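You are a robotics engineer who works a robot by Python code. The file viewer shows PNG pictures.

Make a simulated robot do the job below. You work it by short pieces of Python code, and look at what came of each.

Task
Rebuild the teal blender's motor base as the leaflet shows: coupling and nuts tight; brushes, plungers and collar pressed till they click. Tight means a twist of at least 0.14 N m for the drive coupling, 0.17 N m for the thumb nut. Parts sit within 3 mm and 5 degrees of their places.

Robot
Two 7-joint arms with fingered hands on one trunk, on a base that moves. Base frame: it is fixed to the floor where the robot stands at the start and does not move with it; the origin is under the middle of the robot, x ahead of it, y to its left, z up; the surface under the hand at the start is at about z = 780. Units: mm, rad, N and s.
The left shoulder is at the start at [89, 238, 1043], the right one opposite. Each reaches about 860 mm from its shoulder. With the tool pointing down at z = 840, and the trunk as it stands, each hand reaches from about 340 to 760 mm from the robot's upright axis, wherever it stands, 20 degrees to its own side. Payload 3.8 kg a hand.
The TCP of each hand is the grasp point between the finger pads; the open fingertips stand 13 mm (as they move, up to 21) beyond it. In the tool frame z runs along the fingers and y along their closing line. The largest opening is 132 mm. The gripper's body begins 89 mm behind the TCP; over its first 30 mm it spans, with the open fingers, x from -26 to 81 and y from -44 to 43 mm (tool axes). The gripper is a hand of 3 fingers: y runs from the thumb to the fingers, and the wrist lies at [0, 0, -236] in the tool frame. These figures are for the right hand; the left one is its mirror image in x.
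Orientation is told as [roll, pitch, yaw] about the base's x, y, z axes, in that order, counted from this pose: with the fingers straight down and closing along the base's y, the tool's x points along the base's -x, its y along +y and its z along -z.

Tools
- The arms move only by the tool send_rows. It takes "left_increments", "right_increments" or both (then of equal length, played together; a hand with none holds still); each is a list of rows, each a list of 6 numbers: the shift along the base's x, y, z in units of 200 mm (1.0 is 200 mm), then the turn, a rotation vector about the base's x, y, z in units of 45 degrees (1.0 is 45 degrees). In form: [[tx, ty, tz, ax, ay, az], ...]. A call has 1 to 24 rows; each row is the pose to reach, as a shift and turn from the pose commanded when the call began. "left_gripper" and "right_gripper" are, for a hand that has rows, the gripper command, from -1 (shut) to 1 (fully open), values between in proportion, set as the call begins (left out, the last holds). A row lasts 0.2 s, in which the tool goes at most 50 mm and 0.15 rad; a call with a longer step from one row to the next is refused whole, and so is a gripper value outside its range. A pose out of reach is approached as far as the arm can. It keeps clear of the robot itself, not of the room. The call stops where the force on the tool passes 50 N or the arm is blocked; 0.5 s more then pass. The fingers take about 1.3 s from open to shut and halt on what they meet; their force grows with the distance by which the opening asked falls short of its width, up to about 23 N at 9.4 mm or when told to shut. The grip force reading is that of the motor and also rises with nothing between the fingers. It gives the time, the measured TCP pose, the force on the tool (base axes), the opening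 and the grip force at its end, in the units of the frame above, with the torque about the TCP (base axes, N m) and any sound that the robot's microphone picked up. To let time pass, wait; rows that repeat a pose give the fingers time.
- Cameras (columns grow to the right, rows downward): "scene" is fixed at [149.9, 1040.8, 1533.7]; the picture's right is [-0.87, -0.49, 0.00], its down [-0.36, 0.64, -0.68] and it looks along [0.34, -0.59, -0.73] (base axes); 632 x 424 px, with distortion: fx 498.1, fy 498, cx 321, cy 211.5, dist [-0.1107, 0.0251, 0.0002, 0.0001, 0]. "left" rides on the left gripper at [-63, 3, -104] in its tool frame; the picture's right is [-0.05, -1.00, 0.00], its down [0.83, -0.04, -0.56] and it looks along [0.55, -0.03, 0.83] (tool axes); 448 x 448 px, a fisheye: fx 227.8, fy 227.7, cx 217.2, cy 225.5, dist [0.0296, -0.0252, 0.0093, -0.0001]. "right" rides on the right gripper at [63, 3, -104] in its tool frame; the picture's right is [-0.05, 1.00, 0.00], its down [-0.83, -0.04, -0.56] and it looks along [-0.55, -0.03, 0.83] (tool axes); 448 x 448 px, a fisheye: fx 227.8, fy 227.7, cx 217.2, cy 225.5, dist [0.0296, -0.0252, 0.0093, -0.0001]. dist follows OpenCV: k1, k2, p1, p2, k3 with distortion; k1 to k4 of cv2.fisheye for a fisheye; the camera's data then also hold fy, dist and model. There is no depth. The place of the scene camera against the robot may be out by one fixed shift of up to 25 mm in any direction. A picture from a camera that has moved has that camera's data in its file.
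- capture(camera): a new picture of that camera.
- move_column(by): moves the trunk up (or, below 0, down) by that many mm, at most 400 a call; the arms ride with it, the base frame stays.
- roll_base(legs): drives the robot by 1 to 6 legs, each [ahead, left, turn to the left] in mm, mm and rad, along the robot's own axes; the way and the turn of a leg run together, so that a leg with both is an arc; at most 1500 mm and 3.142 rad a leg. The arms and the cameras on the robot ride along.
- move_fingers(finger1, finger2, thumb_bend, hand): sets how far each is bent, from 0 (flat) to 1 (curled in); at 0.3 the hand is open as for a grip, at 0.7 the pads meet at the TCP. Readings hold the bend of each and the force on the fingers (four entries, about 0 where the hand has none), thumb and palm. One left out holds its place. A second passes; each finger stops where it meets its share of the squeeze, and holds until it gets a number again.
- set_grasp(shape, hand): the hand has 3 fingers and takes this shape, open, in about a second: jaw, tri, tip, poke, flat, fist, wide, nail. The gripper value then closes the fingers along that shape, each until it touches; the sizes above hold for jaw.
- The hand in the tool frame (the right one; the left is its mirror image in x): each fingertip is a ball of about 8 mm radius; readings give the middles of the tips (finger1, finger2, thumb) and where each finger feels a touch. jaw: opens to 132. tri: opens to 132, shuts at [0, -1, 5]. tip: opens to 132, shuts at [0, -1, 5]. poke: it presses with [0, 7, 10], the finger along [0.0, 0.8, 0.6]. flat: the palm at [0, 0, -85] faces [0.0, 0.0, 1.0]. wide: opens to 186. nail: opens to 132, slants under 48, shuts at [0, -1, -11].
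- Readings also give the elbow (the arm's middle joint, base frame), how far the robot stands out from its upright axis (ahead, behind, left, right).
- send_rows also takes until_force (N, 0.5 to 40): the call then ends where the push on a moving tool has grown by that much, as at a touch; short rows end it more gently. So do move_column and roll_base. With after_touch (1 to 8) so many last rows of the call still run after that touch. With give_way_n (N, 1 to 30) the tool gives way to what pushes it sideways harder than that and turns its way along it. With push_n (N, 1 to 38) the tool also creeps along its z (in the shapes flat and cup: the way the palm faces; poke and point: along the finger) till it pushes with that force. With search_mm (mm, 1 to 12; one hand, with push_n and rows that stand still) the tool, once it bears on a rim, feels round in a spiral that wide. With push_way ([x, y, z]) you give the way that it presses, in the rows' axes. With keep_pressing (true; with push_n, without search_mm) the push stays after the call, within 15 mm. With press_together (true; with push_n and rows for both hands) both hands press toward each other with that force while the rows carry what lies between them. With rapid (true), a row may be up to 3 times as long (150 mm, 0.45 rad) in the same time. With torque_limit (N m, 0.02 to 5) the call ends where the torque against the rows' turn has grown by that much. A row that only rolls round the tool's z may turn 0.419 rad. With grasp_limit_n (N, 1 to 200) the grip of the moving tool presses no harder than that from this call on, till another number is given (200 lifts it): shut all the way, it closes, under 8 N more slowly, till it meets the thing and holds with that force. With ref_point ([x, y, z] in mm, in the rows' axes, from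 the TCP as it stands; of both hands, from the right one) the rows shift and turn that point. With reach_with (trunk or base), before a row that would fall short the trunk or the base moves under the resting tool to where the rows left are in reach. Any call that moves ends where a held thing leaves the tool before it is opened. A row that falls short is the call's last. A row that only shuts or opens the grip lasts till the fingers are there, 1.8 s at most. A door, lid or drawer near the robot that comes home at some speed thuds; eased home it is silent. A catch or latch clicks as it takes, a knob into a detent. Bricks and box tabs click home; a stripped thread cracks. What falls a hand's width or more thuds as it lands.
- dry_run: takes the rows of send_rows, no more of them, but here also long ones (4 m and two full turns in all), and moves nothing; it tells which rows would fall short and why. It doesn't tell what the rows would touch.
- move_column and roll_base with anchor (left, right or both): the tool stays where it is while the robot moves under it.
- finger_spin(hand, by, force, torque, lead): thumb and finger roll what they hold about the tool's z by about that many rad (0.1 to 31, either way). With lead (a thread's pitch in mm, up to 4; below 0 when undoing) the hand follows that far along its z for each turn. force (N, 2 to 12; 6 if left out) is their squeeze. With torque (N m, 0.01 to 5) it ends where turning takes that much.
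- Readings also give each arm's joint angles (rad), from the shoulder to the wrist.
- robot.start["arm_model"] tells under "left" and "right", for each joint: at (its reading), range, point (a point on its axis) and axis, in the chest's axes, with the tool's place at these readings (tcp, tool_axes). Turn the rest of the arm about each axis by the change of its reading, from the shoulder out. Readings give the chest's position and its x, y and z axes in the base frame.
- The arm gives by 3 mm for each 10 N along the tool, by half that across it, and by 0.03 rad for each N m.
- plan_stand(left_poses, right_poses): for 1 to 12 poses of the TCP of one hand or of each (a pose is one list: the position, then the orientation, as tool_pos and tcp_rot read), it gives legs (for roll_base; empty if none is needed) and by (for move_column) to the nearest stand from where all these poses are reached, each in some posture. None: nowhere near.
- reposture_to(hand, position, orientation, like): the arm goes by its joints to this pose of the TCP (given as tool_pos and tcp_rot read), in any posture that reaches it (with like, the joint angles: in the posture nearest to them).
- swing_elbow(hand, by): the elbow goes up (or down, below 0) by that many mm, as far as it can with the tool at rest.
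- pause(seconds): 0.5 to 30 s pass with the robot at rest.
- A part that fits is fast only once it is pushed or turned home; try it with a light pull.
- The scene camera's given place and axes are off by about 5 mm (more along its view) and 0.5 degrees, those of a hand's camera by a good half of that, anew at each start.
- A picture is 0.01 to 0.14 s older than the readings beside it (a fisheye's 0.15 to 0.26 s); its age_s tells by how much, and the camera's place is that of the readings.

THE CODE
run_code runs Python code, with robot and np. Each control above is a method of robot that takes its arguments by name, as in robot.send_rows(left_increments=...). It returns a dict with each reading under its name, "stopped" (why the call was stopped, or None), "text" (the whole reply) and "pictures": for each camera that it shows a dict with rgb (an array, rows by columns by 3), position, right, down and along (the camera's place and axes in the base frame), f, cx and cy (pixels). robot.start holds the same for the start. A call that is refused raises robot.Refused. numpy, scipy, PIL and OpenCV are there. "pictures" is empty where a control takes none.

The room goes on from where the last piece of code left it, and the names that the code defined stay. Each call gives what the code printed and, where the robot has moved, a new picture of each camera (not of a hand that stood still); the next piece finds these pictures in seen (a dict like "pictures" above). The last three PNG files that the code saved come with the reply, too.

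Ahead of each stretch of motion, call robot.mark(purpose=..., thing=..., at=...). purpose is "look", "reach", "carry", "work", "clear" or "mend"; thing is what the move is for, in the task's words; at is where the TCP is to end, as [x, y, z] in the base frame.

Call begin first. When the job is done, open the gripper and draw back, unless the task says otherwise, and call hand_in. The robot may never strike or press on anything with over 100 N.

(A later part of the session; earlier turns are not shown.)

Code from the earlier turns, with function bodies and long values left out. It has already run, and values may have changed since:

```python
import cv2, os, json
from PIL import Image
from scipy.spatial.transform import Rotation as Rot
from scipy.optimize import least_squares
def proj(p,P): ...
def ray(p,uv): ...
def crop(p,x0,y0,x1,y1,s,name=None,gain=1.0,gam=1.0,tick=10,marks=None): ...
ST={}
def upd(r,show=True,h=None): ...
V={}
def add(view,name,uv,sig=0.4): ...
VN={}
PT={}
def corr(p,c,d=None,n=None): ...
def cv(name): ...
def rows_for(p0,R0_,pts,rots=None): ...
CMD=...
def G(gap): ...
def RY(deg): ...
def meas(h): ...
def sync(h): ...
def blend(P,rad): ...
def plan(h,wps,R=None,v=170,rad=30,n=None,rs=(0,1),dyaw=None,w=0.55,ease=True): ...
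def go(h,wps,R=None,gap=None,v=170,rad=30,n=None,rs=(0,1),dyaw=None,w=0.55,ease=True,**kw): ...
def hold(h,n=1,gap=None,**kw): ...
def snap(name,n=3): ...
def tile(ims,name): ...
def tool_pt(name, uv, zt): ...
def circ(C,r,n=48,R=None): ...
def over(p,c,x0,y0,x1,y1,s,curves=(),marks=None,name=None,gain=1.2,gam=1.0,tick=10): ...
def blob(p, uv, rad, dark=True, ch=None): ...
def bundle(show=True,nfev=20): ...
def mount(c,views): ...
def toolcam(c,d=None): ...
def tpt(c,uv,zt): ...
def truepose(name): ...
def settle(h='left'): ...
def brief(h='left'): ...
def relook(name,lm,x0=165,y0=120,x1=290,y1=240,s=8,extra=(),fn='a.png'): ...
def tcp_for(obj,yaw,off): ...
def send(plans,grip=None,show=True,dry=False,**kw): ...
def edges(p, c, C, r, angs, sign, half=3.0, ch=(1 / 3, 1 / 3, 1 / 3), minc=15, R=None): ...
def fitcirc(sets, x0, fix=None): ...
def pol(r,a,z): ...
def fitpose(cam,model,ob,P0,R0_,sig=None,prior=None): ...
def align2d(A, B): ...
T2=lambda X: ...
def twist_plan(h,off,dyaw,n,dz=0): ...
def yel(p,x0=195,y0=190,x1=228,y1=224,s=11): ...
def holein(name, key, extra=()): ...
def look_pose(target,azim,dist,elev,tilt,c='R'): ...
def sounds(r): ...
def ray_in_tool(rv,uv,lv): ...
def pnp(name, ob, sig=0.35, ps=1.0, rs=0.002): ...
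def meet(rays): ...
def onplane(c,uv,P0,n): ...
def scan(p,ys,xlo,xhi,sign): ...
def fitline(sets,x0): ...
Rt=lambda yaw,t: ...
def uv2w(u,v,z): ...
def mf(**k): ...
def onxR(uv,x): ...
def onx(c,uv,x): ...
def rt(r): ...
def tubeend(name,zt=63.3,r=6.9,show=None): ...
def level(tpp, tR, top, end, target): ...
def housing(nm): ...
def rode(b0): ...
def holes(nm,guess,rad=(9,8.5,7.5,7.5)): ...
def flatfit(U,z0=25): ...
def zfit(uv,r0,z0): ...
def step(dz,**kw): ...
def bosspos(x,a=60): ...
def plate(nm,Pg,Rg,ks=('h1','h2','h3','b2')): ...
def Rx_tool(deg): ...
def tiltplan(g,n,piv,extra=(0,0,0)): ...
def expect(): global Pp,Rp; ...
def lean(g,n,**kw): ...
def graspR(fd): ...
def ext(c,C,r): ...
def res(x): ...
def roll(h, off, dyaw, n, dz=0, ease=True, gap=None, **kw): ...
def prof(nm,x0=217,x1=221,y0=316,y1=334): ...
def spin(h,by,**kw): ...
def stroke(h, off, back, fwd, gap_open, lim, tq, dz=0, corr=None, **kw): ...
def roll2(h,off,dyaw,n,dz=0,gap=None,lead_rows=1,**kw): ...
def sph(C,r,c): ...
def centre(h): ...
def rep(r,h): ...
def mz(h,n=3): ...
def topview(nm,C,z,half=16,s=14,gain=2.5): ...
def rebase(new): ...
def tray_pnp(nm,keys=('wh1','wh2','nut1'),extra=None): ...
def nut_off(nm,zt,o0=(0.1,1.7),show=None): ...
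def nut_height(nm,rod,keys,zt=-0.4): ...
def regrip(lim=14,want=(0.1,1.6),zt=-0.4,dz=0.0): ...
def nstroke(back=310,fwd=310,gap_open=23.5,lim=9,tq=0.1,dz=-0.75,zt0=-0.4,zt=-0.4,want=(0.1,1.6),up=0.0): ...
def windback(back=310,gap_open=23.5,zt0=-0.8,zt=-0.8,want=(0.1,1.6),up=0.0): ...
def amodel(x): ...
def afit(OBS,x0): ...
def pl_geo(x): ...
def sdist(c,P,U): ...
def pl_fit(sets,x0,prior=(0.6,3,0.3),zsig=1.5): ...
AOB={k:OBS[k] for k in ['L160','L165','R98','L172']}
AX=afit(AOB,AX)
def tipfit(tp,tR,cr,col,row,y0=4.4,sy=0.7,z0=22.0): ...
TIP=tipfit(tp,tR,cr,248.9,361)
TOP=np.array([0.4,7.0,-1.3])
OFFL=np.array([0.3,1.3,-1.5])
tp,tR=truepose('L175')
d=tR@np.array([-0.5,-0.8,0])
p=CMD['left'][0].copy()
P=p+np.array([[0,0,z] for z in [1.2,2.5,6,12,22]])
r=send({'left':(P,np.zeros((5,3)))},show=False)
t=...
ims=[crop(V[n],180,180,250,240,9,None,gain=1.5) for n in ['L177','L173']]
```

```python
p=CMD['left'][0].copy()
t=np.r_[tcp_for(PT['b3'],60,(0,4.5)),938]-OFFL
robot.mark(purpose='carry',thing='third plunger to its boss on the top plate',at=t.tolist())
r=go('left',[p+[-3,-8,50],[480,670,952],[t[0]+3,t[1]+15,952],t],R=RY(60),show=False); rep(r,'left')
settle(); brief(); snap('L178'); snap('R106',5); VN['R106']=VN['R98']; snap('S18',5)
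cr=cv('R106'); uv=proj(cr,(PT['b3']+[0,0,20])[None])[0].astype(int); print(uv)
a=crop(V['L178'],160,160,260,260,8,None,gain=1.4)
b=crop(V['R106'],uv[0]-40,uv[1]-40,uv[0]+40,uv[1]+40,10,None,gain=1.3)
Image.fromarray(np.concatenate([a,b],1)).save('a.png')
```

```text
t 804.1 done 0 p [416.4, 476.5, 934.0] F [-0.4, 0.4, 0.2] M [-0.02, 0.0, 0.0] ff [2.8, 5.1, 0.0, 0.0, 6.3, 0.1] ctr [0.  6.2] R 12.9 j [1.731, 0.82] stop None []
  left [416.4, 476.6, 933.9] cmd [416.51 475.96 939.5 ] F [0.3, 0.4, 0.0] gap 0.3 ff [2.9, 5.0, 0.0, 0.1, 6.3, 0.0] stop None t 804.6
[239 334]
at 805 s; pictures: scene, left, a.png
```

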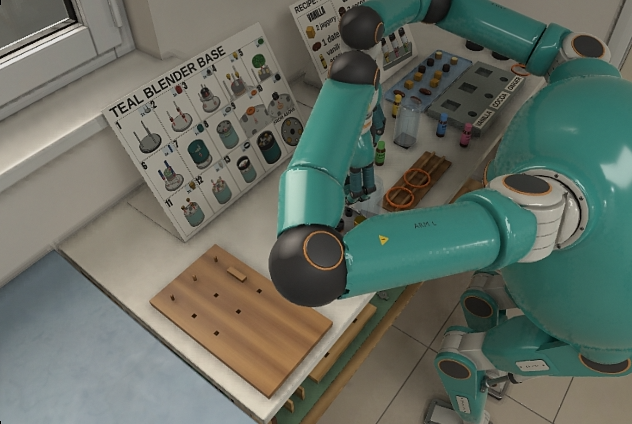

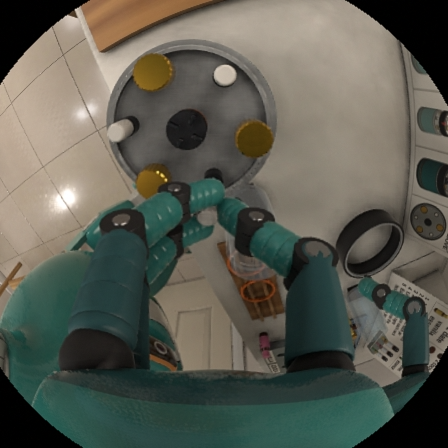

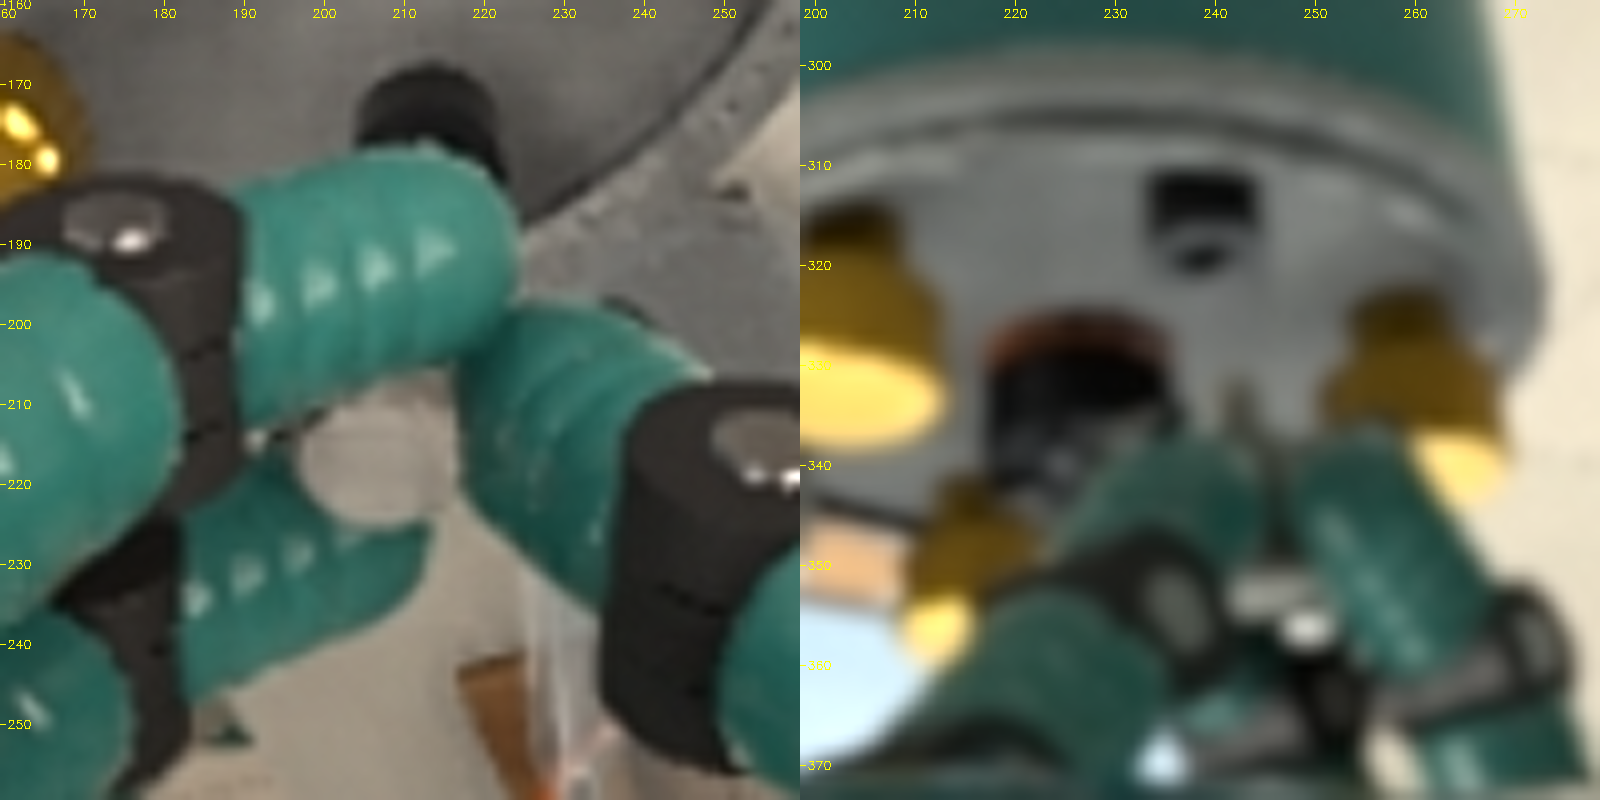

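```python
print(AOB, AX)
c=cv('L178'); ks=['nA','nB','nC','w1','b3']
print({k:proj(c,PT[k][None])[0].round(1).tolist() for k in ks})
over(V['L178'],c,100,30,290,210,7,[circ(PT['nA'],11,24),circ(PT['nB'],11,24),circ(PT['w1'],6.15,24),circ(np.r_[PT['b2'][:2],914],6.15,24),circ(PT['b3']-[0,0,10.4],6,24),circ([414.8,520.5,892.5],55,90)],name='a.png',gain=1.3)
cr=cv('R106')
over(V['R106'],cr,195,295,285,375,12,[circ(PT['nA'],11,24),circ(PT['nB'],11,24),circ(PT['nC'],11,24),circ(PT['b3'],6,24)],name='b.png',gain=1.3)
```

```text
{'L160': {'b1': array([180.33, 134.38]), 'b2': array([112.26, 189.75]), 'nA': [215.8, 187.2], 'nB': [118.2, 147.6]}, 'L165': {'b1': [216.4, 176.5], 'nC': [192.7, 266.4], 'b3': [235.0, 249.5], 'wh2': array([134.7 ,   8.33]), 'tc2': [104.7, 147.2]}, 'R98': {'nA': [203.0, 333.3], 'nB': [216.6, 356.6], 'nC': [259.3, 340.3], 'b3': [238.3, 319.0], 'b2': [246.0, 344.2]}, 'L172': {'nB': array([229.46, 126.77]), 'b3': array([299.18, 202.37]), 'nA': [329.8, 161.6], 'tc2': [134.3, 103.8]}} [415.46 520.07   0.71 414.78 520.47   0.39 911.65]
{'nA': [254.9, 140.6], 'nB': [151.5, 72.7], 'nC': [152.0, 186.5], 'w1': [226.1, 75.3], 'b3': [213.5, 182.7]}
at 805 s; pictures: a.png, b.png
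```

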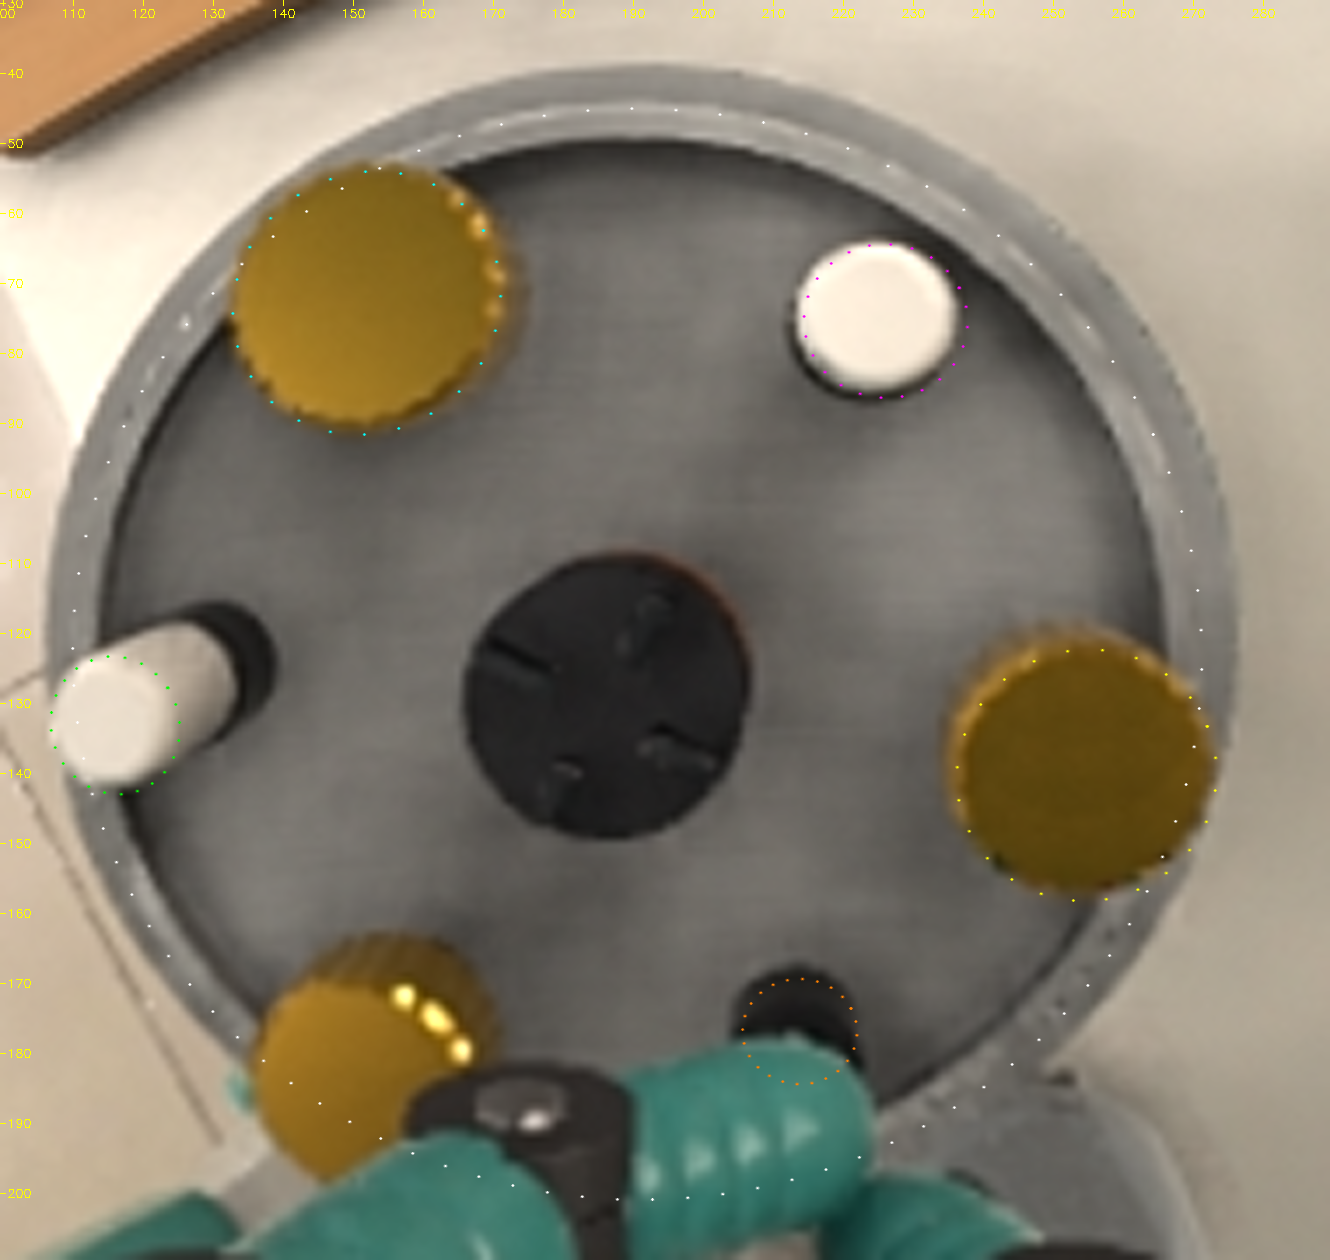

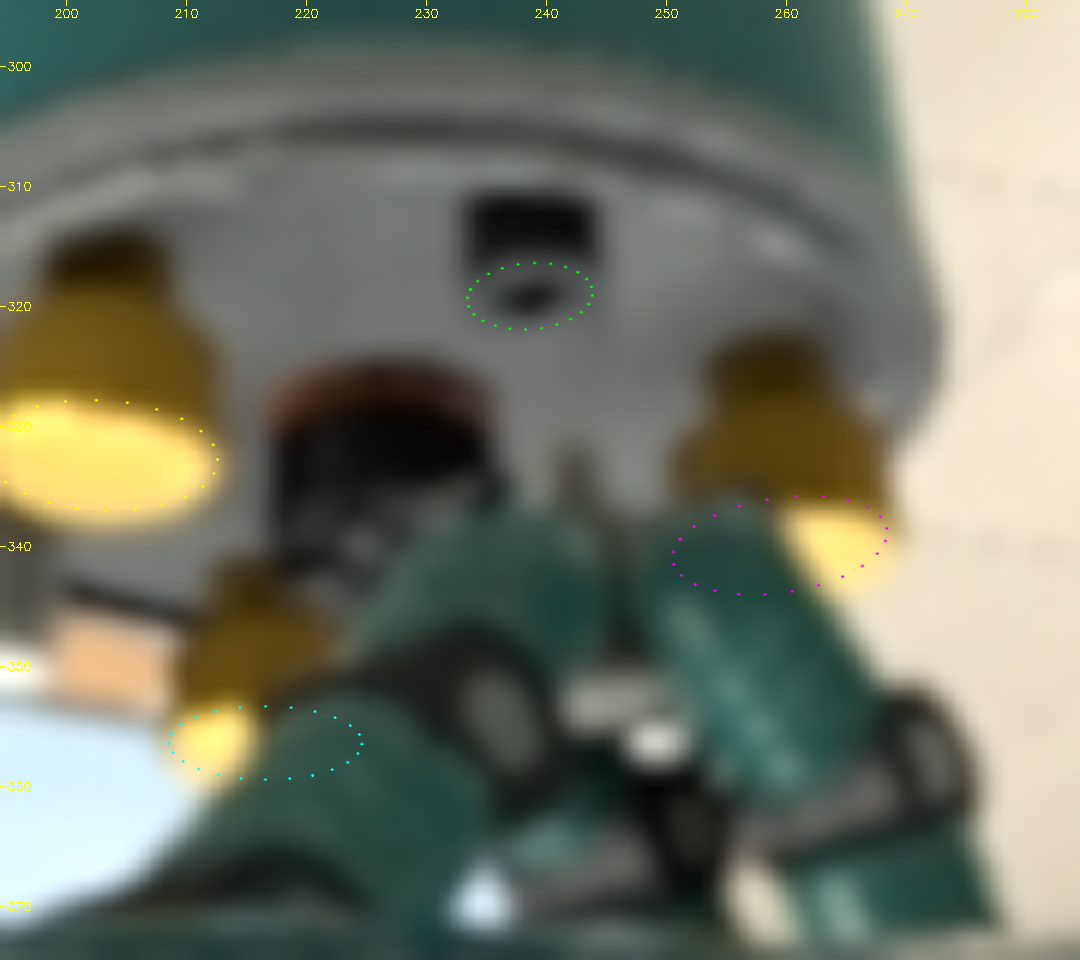

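```python
PT['w2']=np.r_[PT['b2'][:2],914.]; PT['w1c']=np.r_[PT['b1'][:2],914.]
tp,tR=pnp('L178',{'nA':(254.4,139.8),'nB':(151.3,72.0),'w1c':(224.6,74.9),'w2':(116.0,132.3)},sig=0.4,ps=1.5)
print(tp,CMD['left'][0])
k=toolcam('L')
# edge points of the top face in L177 (good contrast), radial search
g=V['L177']['flt']; w=(g[...,0]*0.7+g[...,2]*0.3).astype(np.float32)
pts=[]
for a in np.radians(np.arange(0,360,12)):
    d=np.array([np.cos(a)*10.1,np.sin(a)*7.5]); t=np.arange(0.7,1.35,0.01); Pp=(np.array([206.2,217.9])+t[:,None]*d).astype(np.float32)
    v=cv2.remap(w,Pp[None,:,0],Pp[None,:,1],cv2.INTER_CUBIC)[0]; dv=np.gradient(cv2.GaussianBlur(v[None],(0,0),3)[0]); i=np.argmin(dv)
    if dv[i]<-0.6 and 3<i<len(t)-4: pts.append(Pp[i])
pts=np.array(pts); print(len(pts), cv2.fitEllipse(pts.astype(np.float32)))
crop(V['L177'],185,195,230,235,18,'a.png',gain=1.5,marks=pts)
for y in [3,4.5,6]:
    print(y,[proj(cr,(tp+tR@np.array([x,y,22]))[None])[0].round(1).tolist() for x in [-4,-2,0,2]], 'top',[proj(cr,(tp+tR@np.array([x,y+2,-1.3]))[None])[0].round(1).tolist() for x in [0,2]])
print([tpt('L',np.array([[206.2,217.9]]),z)[0].round(2) for z in [-3,-2,-1,0]])
```

```text
L178 pnp [ 0.09 -0.49  0.72] [-0.    0.01  0.  ] [-0.1 -0.2  0.   0.1  0.2  0.  -0.2  0. ]
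[415.11 476.03 937.43] [416.51 475.96 939.5 ]
30 ((206.86997985839844, 217.64175415039062), (14.59065055847168, 21.639619827270508), 92.60810852050781)
3 [[238.0, 332.2], [239.4, 331.6], [240.7, 331.0], [242.1, 330.3]] top [[243.0, 350.4], [244.5, 349.8]]
4.5 [[238.9, 332.7], [240.2, 332.1], [241.6, 331.4], [243.0, 330.8]] top [[243.9, 350.7], [245.4, 350.2]]
6 [[239.7, 333.1], [241.1, 332.5], [242.5, 331.9], [243.9, 331.2]] top [[244.8, 351.1], [246.3, 350.5]]
[array([ 1.13,  6.35, -3.  ]), array([ 1.76,  6.38, -2.  ]), array([ 2.39,  6.4 , -1.  ]), array([3.02, 6.43, 0.  ])]
at 805 s; pictures: a.png
```

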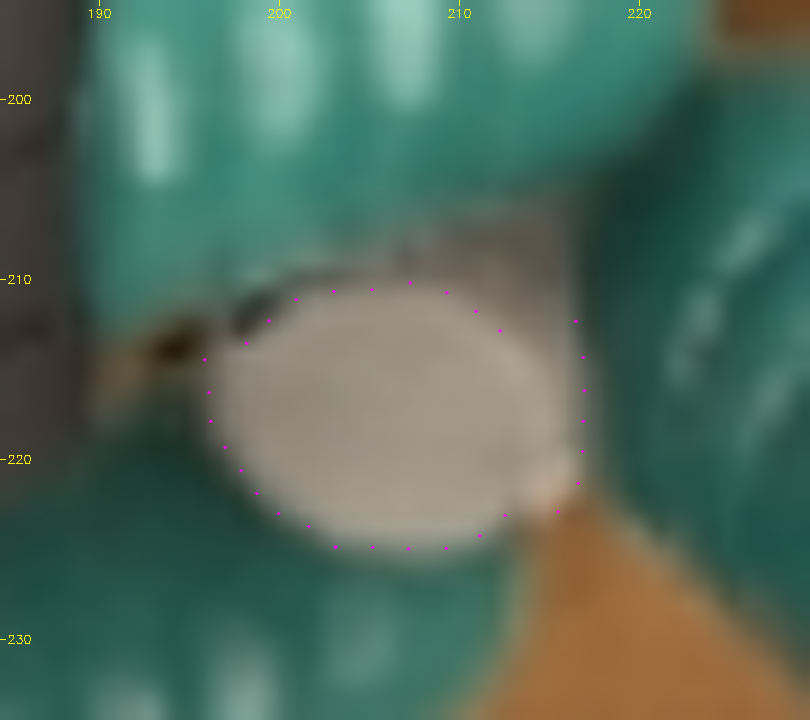

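```python
snap('L179',10); VN['L179']=VN['L178']; snap('R107',10); VN['R107']=VN['R98']
ok=[p_ for p_ in pts if p_[0]<213 and not (p_[0]<198.5 and p_[1]<215)]+[p_ for p_ in pts if p_[0]>216 and 217<p_[1]<220]
ok=np.array(ok)
def fit3(use_ell=True):
    def res(x):
        T=x[:3]; ax=np.array([x[3],x[4],1.]); ax/=np.linalg.norm(ax); d=ray(k,ok); s=((T-k['position'])@ax)/(d@ax); Q=k['position']+d*s[:,None]
        e=(np.linalg.norm(Q-T,axis=1)-x[5])/0.25
        tip=T+23*ax; u=proj(cr,(tp+tR@tip)[None])[0]; u2=proj(cr,(tp+tR@T)[None])[0]
        mid=T+ax*(4.2-T[2])/ax[2]
        return np.r_[e,(u[0]-242.3)/0.3,(u[1]-332)/1.0,(u2[0]-245.7)/1,(x[5]-5.9)/0.2,(T[2]+1.5)/1,(mid[0]-0.4)/0.7,(mid[1]-6)/0.8]
    s=least_squares(res,[1,6.4,-1.5,0,-0.1,5.9],loss='soft_l1'); x=s.x; ax=np.array([x[3],x[4],1.]); ax/=np.linalg.norm(ax)
    print(x.round(2),'tip',(x[:3]+23*ax).round(2),s.fun.round(1)); return x[:3],x[:3]+23*ax
TOP,TIP=fit3()
a=crop(V['L179'],185,195,230,235,18,None,gain=1.5)
b=crop(V['R107'],225,322,265,362,18,None,gain=1.7)
Image.fromarray(np.concatenate([a,b],1)).save('a.png')
cs=cv('S18'); uv=proj(cs,(tp+tR@TIP)[None])[0].astype(int)
over(V['S18'],cs,uv[0]-30,uv[1]-35,uv[0]+30,uv[1]+25,12,marks=np.array([tp+tR@TIP,PT['b3']]),name='b.png',gain=1.4)
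```

```text
[ 2.54  6.3  -0.76 -0.17  0.01  5.48] tip [-1.27  6.54 21.92] [-1.2 -0.1  0.4 -0.3 -0.3  0.9 -0.8 -0.3 -0.5 -0.8 -0.3  0.8  1.2 -0.   0.6 -0.1 -0.7  0.4 -0.2 -1.4 -2.2  1.4  1.8 -1.2  0.5 -0.  -2.1  0.7  1.9
  0.4]
at 805 s; pictures: a.png, b.png
```

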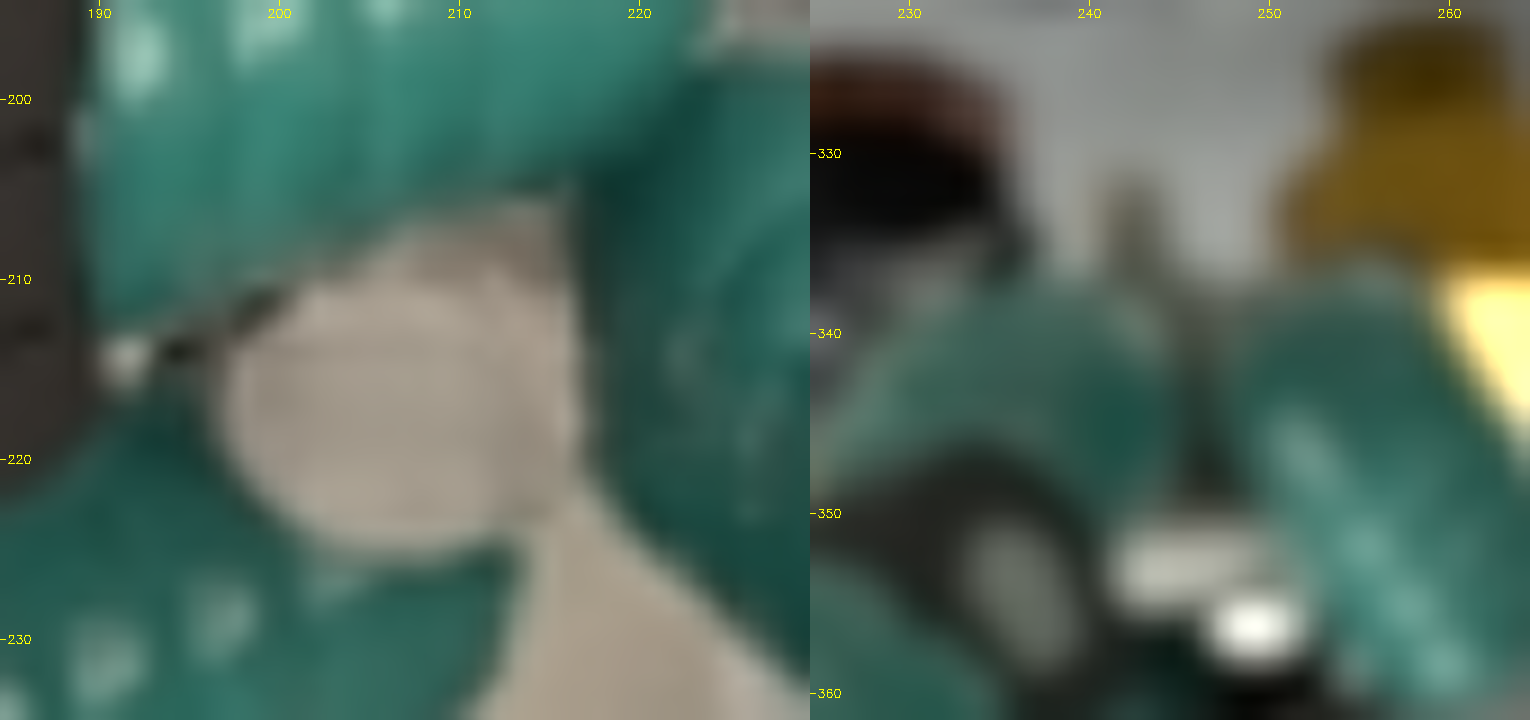

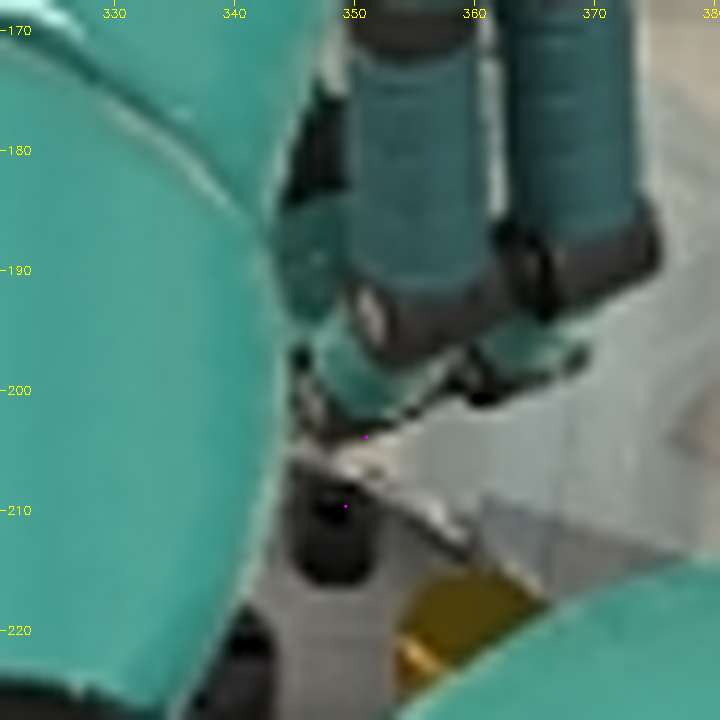

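```python
tpA,tRA=tp.copy(),tR.copy()
Rz=Rot.from_euler('z',-55,degrees=True).as_matrix()
d,dR=level(tp,Rz@tR,TOP,TIP,PT['b3']+[0,0,5.5])
p=CMD['left'][0].copy(); Rt=dR@Rz@CMD['left'][1]
r=go('left',[p+d],R=Rt,n=9,show=False); rep(r,'left')
settle(); brief(); snap('L180',6); snap('R108',10); VN['R108']=VN['R98']
c=cv('L180')
over(V['L180'],c,120,30,380,290,4,[circ(PT['nA'],11,24),circ(PT['nB'],11,24),circ(PT['nC'],11,24),circ(PT['w1c'],6.15,24),circ(PT['w2'],6.15,24),circ([414.8,520.5,892.5],55,90)],name='a.png',gain=1.3,tick=20)
print({k:proj(c,PT[k][None])[0].round(1).tolist() for k in ['nA','nB','nC','w1c','w2']})
crop(V['R108'],215,305,265,355,18,'b.png',gain=1.7)
```

```text
tilt 8.72 shift [  0.72  -2.59 -11.64]
t 806.7 done 0 p [417.1, 472.8, 925.0] F [0.4, -0.3, 0.5] M [0.0, -0.03, 0.0] ff [2.8, 5.0, 0.1, 0.1, 6.3, 0.1] ctr [0.  6.2] R 12.9 j [1.81, -0.173] stop None []
  left [417.0, 472.7, 925.0] cmd [417.23 473.37 927.86] F [-0.2, -0.6, 0.7] gap 0.3 ff [2.8, 5.0, 0.0, 0.1, 6.3, 0.1] stop None t 807.2
{'nA': [180.7, 142.1], 'nB': [82.0, 185.9], 'nC': [172.7, 237.5], 'w1c': [103.6, 137.7], 'w2': [115.3, 232.5]}
at 807 s; pictures: scene, left, a.png, b.png
```

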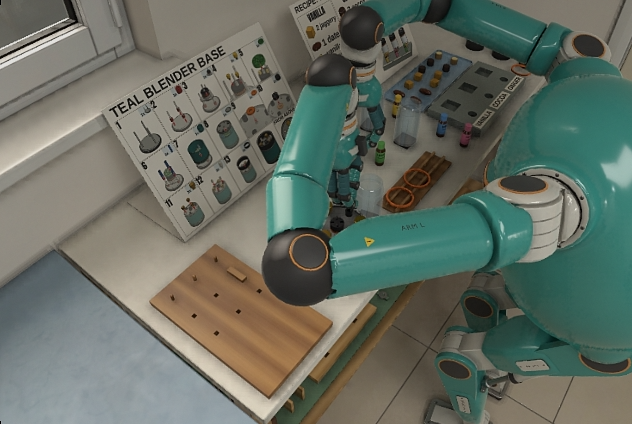

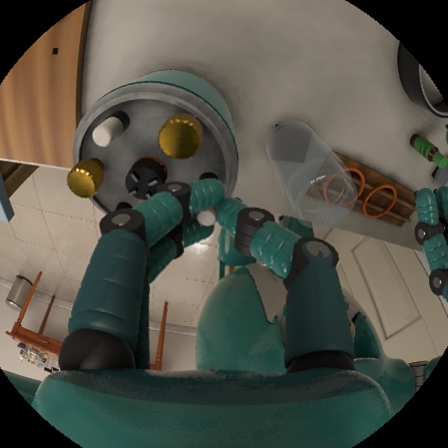

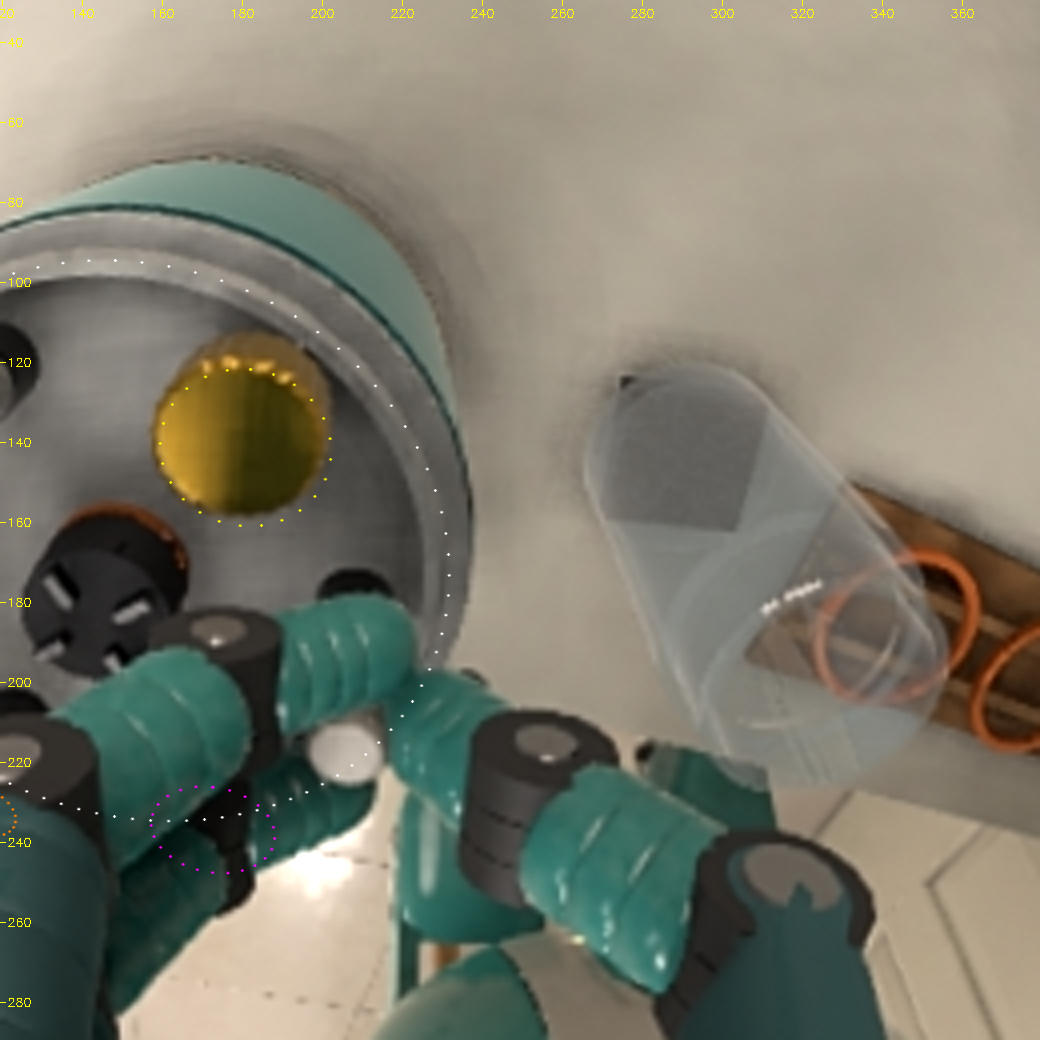

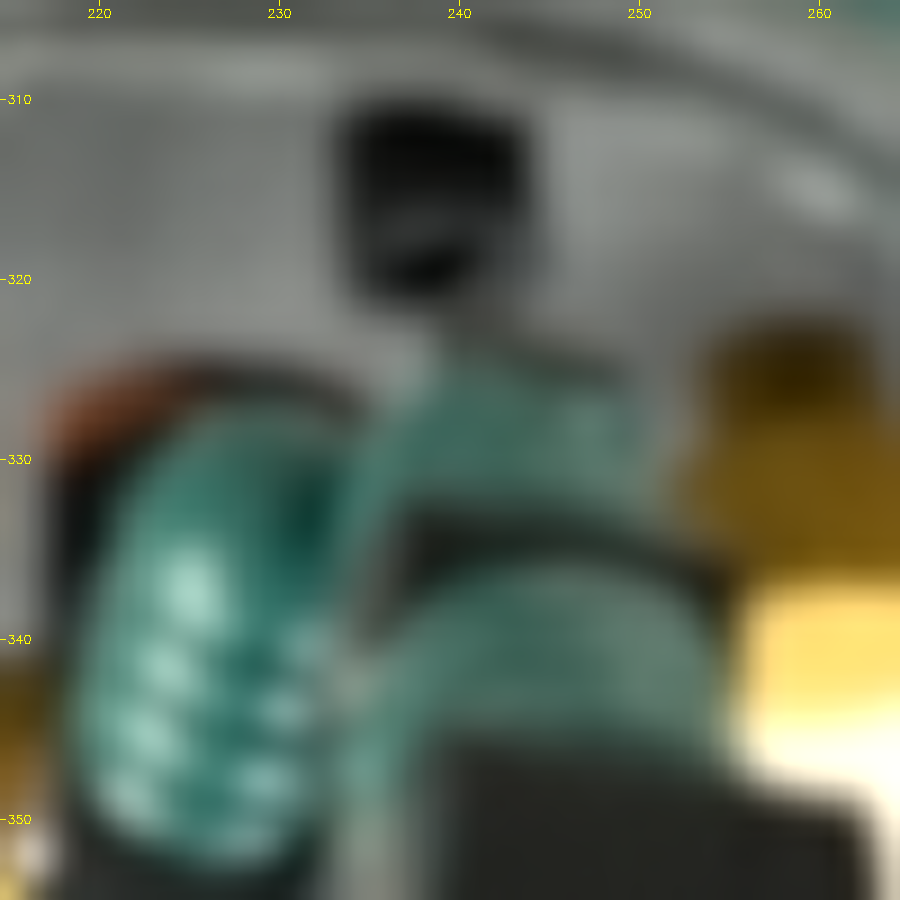

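```python
c=cv('L180')
ims=[]
for kk,rad in [('nA',11),('nB',11),('w1c',6.15)]:
    uv=proj(c,PT[kk][None])[0].astype(int); ims.append(over(V['L180'],c,uv[0]-28,uv[1]-28,uv[0]+28,uv[1]+28,9,[circ(PT[kk],rad,24)],gain=1.4))
Image.fromarray(np.concatenate(ims,1)).save('a.png')
E=edges(V['L180'],c,np.array([414.8,520.5,892.5]),51.4,np.arange(-80,60,6),+1,half=5,minc=8); print(len(E),fitcirc([(c,E)],[414.8,520.5,892.5,51.4],{2:892.5}))
c8=cv('L178'); E8=edges(V['L178'],c8,np.array([414.8,520.5,892.5]),51.4,np.r_[np.arange(-70,70,6),np.arange(110,190,6)],+1,half=4,minc=8); print(len(E8),fitcirc([(c8,E8)],[414.8,520.5,892.5,51.4],{2:892.5}))
```

```text
24 (array([415.81, 521.34, 892.5 ,  51.72]), np.float64(0.09312949747757282))
33 (array([414.56, 520.51, 892.5 ,  52.14]), np.float64(0.8430306757117914))
at 807 s; pictures: a.png
```

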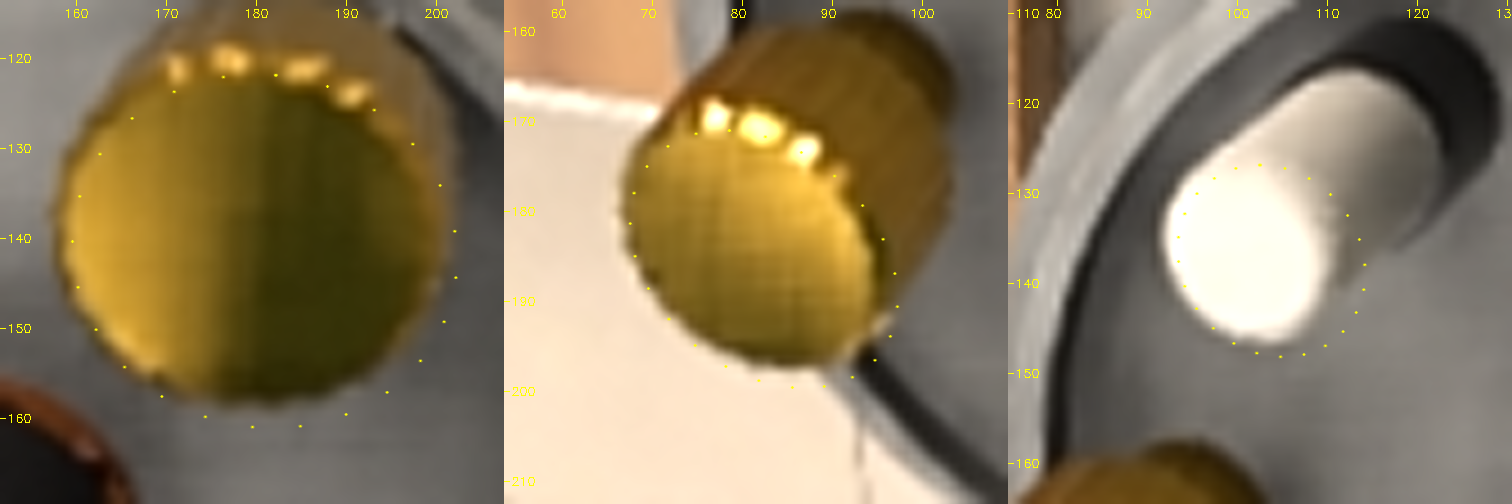

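```python
tp,tR=pnp('L180',{'nA':(179.1,140.0),'nB':(80.8,183.9),'w1c':(101.9,136.4)},sig=0.4,ps=1.8)
print(tp,CMD['left'][0])
def res(x):
    uA=proj(cr,(tpA+tRA@x)[None])[0]; uB=proj(cr,(tp+tR@x)[None])[0]
    return np.r_[(uA[0]-242.3)/0.3,(uB[0]-241.2)/0.4,(uA[1]-332)/1,(uB[1]-323)/1.2,(x[2]-22)/0.8]
s=least_squares(res,TIP); print(s.x,s.fun.round(1)); print(proj(cr,np.array([tp+tR@TIP,PT['b3'],PT['b3']+[0,0,5]])))
print('tip world',tp+tR@s.x,'boss',PT['b3'],'top world',tp+tR@TOP)
```

```text
L180 pnp [-0.75 -1.01  0.47] [-0.    0.03  0.  ] [-0.2  0.1 -0.   0.4  0.2 -0.5]
[415.41 473.18 925.29] [417.23 473.37 927.86]
[ 0.52  5.06 21.72] [ 0.1 -0.1 -0.4 -0.3 -0.3]
[[239.32 322.79]
 [238.67 319.24]
 [238.92 322.86]]
tip world [410.91 477.65 903.9 ] boss [412.91 479.51 898.4 ] top world [412.49 479.26 926.4 ]
at 807 s; pictures: none, as the robot has not moved
```

```python
TIP=s.x.copy(); TOP=np.array([2.1,6.35,-1.3])
d,dR=level(tp,tR,TOP,TIP,PT['b3']+[0,0,3.2])
p=CMD['left'][0].copy(); Rt=dR@CMD['left'][1]
r=go('left',[p+d],R=Rt,n=4,show=False); rep(r,'left')
settle(); brief(); snap('L181',6); snap('R109',10); VN['R109']=VN['R98']
c=cv('L181')
ims=[]
for kk,rad in [('nA',11),('nB',11),('w1c',6.15)]:
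    uv=proj(c,PT[kk][None])[0]; print(kk,uv.round(1)); uv=uv.astype(int); ims.append(over(V['L181'],c,uv[0]-28,uv[1]-28,uv[0]+28,uv[1]+28,9,[circ(PT[kk],rad,24)],gain=1.4))
Image.fromarray(np.concatenate(ims,1)).save('a.png')
over(V['R109'],cr,215,305,265,345,18,marks=np.array([PT['b3'],PT['b3']+[0,0,3.2],PT['b3']+[0,0,8]]),name='b.png',gain=1.9)
```

```text
tilt 6.7 shift [ 0.06  0.28 -2.37]
t 808.3 done 0 p [418.0, 473.1, 922.5] F [-0.3, 0.3, 1.5] M [0.04, -0.03, 0.02] ff [3.1, 5.0, 0.0, 0.0, 6.3, 0.0] ctr [0.  6.2] R 12.9 j [1.834, -0.089] stop None []
  left [418.1, 472.9, 922.6] cmd [417.29 473.65 925.49] F [-0.5, 0.3, 0.2] gap 0.3 ff [3.0, 5.1, 0.0, 0.1, 6.2, 0.0] stop None t 808.8
nA [181.8 142.3]
nB [ 85.9 183.8]
w1c [108.7 135.6]
at 809 s; pictures: scene, left, a.png, b.png
```

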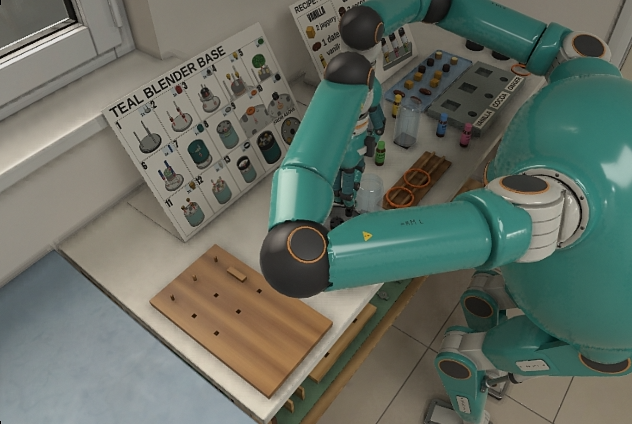

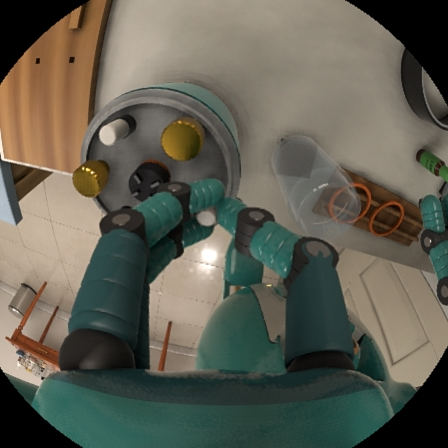

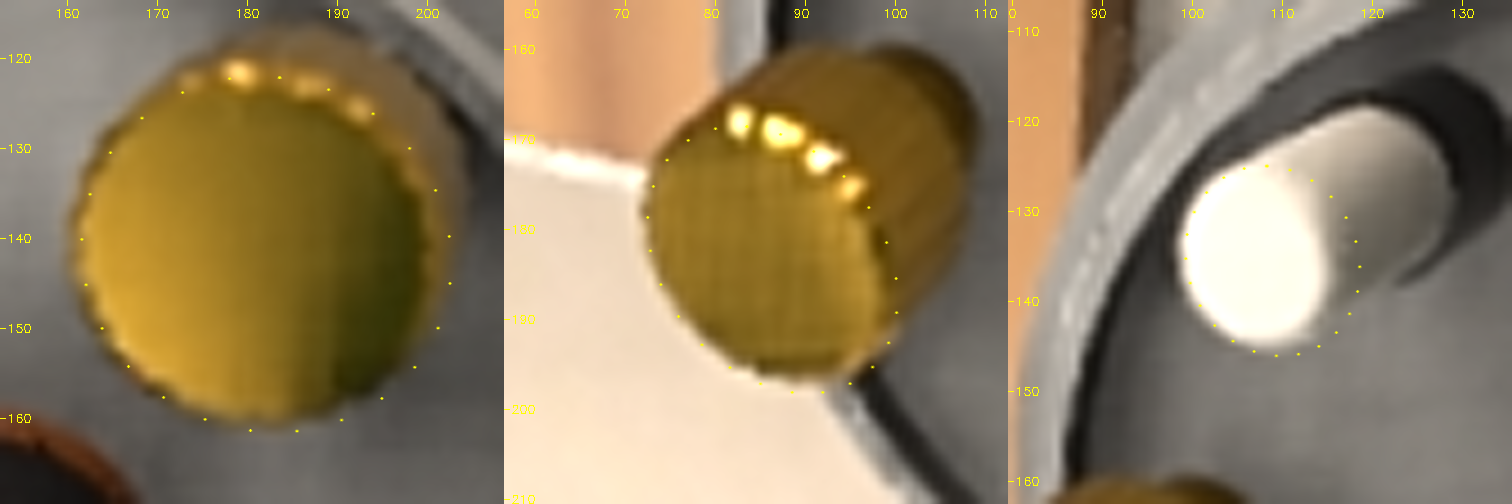

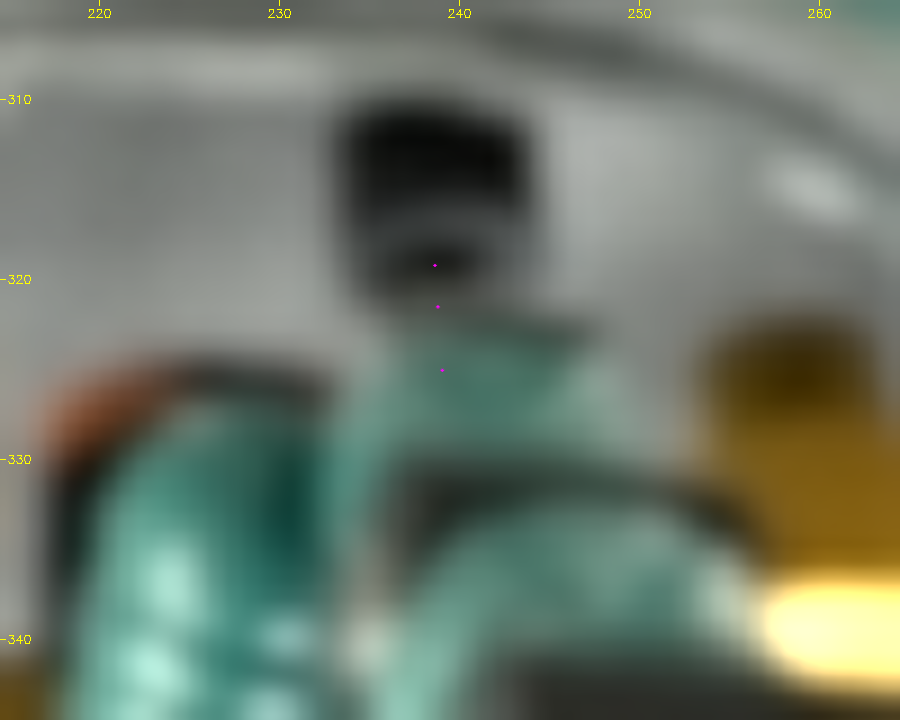

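```python
tp,tR=pnp('L181',{'nA':(181.1,141.5),'nB':(85.1,183.3),'w1c':(107.6,134.9)},sig=0.4,ps=1.8)
w=tp+tR@TIP; d=PT['b3']-w; print(w,d,proj(cr,w[None]))
p=CMD['left'][0].copy(); dd=np.r_[np.clip(d[:2],-0.8,0.8),0]
robot.mark(purpose='work',thing='third plunger into its boss on the top plate',at=(p+dd+[0,0,-12]).tolist())
r=go('left',[p+dd+[0,0,-1.2],p+dd+[0,0,-8.6]],n=7,ease=False,until_force=3,show=False); rep(r,'left'); print(CMD['left'][0])
settle(); brief()
```

```text
L181 pnp [-0.53 -0.36 -0.43] [-0.    0.01  0.  ] [-0.1 -0.  -0.1  0.   0.1 -0. ]
[413.32 479.05 901.55] [-0.41  0.46 -3.15] [[238.62 321.26]]
t 810.6 done 0 p [417.6, 474.2, 914.9] F [-0.7, 1.3, -0.7] M [0.0, 0.01, 0.03] ff [2.7, 5.0, 0.0, 0.1, 4.9, 0.0] ctr [0.8 5.3] R 12.6 j [1.819, -0.091] stop None []
[416.88 474.11 916.89]
  left [417.6, 474.2, 914.9] cmd [416.88 474.11 916.89] F [-0.2, 0.6, -0.3] gap 0.3 ff [2.8, 4.9, 0.0, 0.0, 5.0, 0.0] stop None t 811.1
at 811 s; pictures: scene, left
```

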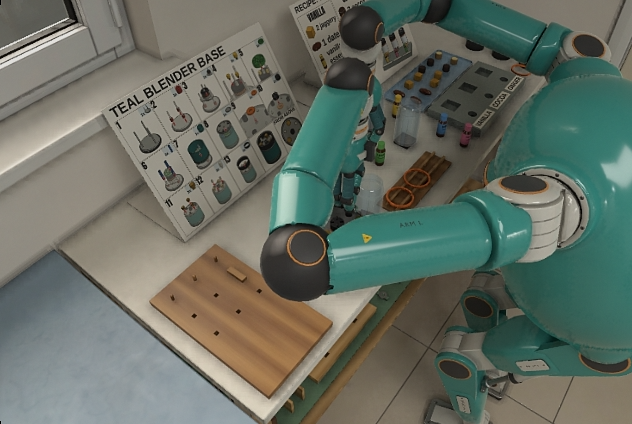

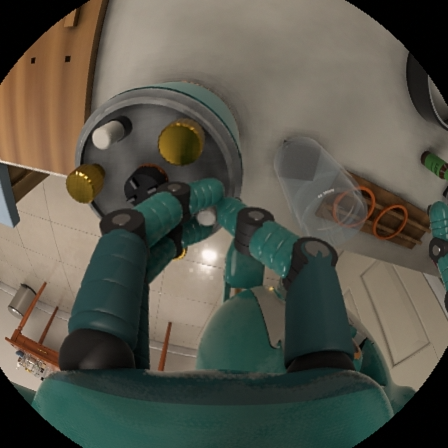

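```python
p=CMD['left'][0].copy()
r=go('left',[p+[0,0,-7.5]],n=7,ease=False,until_force=12,show=False); rep(r,'left'); print(CMD['left'][0])
settle(); brief()
```

```text
t 813.0 done 0 p [415.8, 472.4, 909.1] F [-2.8, -2.0, 6.5] M [0.0, 0.04, -0.03] ff [2.5, 7.3, 0.0, 0.0, 8.1, 0.0] ctr [-0.1  6.6] R 12.9 j [1.81, -0.091] stop None ['heard: snap']
[416.88 474.11 909.39]
  left [415.8, 472.4, 909.1] cmd [416.88 474.11 909.39] F [-3.2, -1.4, 6.7] gap 0.3 ff [2.6, 7.4, 0.0, 0.0, 8.2, 0.0] stop None t 813.5
at 813 s; pictures: scene, left
```

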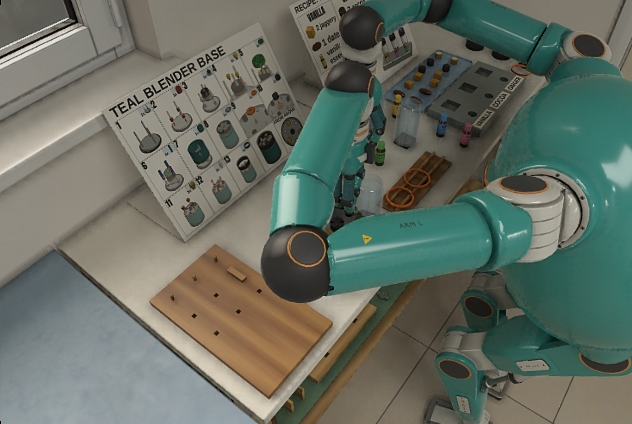

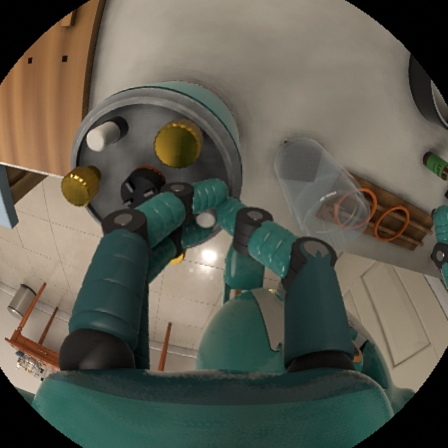

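```python
p=CMD['left'][0].copy()
r=go('left',[p+[-0.9,-0.5,6.0]],n=4,ease=False,show=False); rep(r,'left'); print(CMD['left'][0])
settle(); brief()
```

```text
t 814.7 done 0 p [415.6, 473.2, 910.3] F [0.2, 0.2, -3.7] M [0.01, 0.01, 0.0] ff [3.0, 5.1, 0.1, 0.1, 4.9, 0.0] ctr [-0.3  6.4] R 12.7 j [1.813, -0.087] stop None []
[415.98 473.61 915.39]
  left [415.6, 473.3, 910.2] cmd [415.98 473.61 915.39] F [-0.9, -0.5, -4.5] gap 0.3 ff [3.0, 5.5, 0.0, 0.0, 5.8, 0.0] stop None t 815.2
at 815 s; pictures: scene
```

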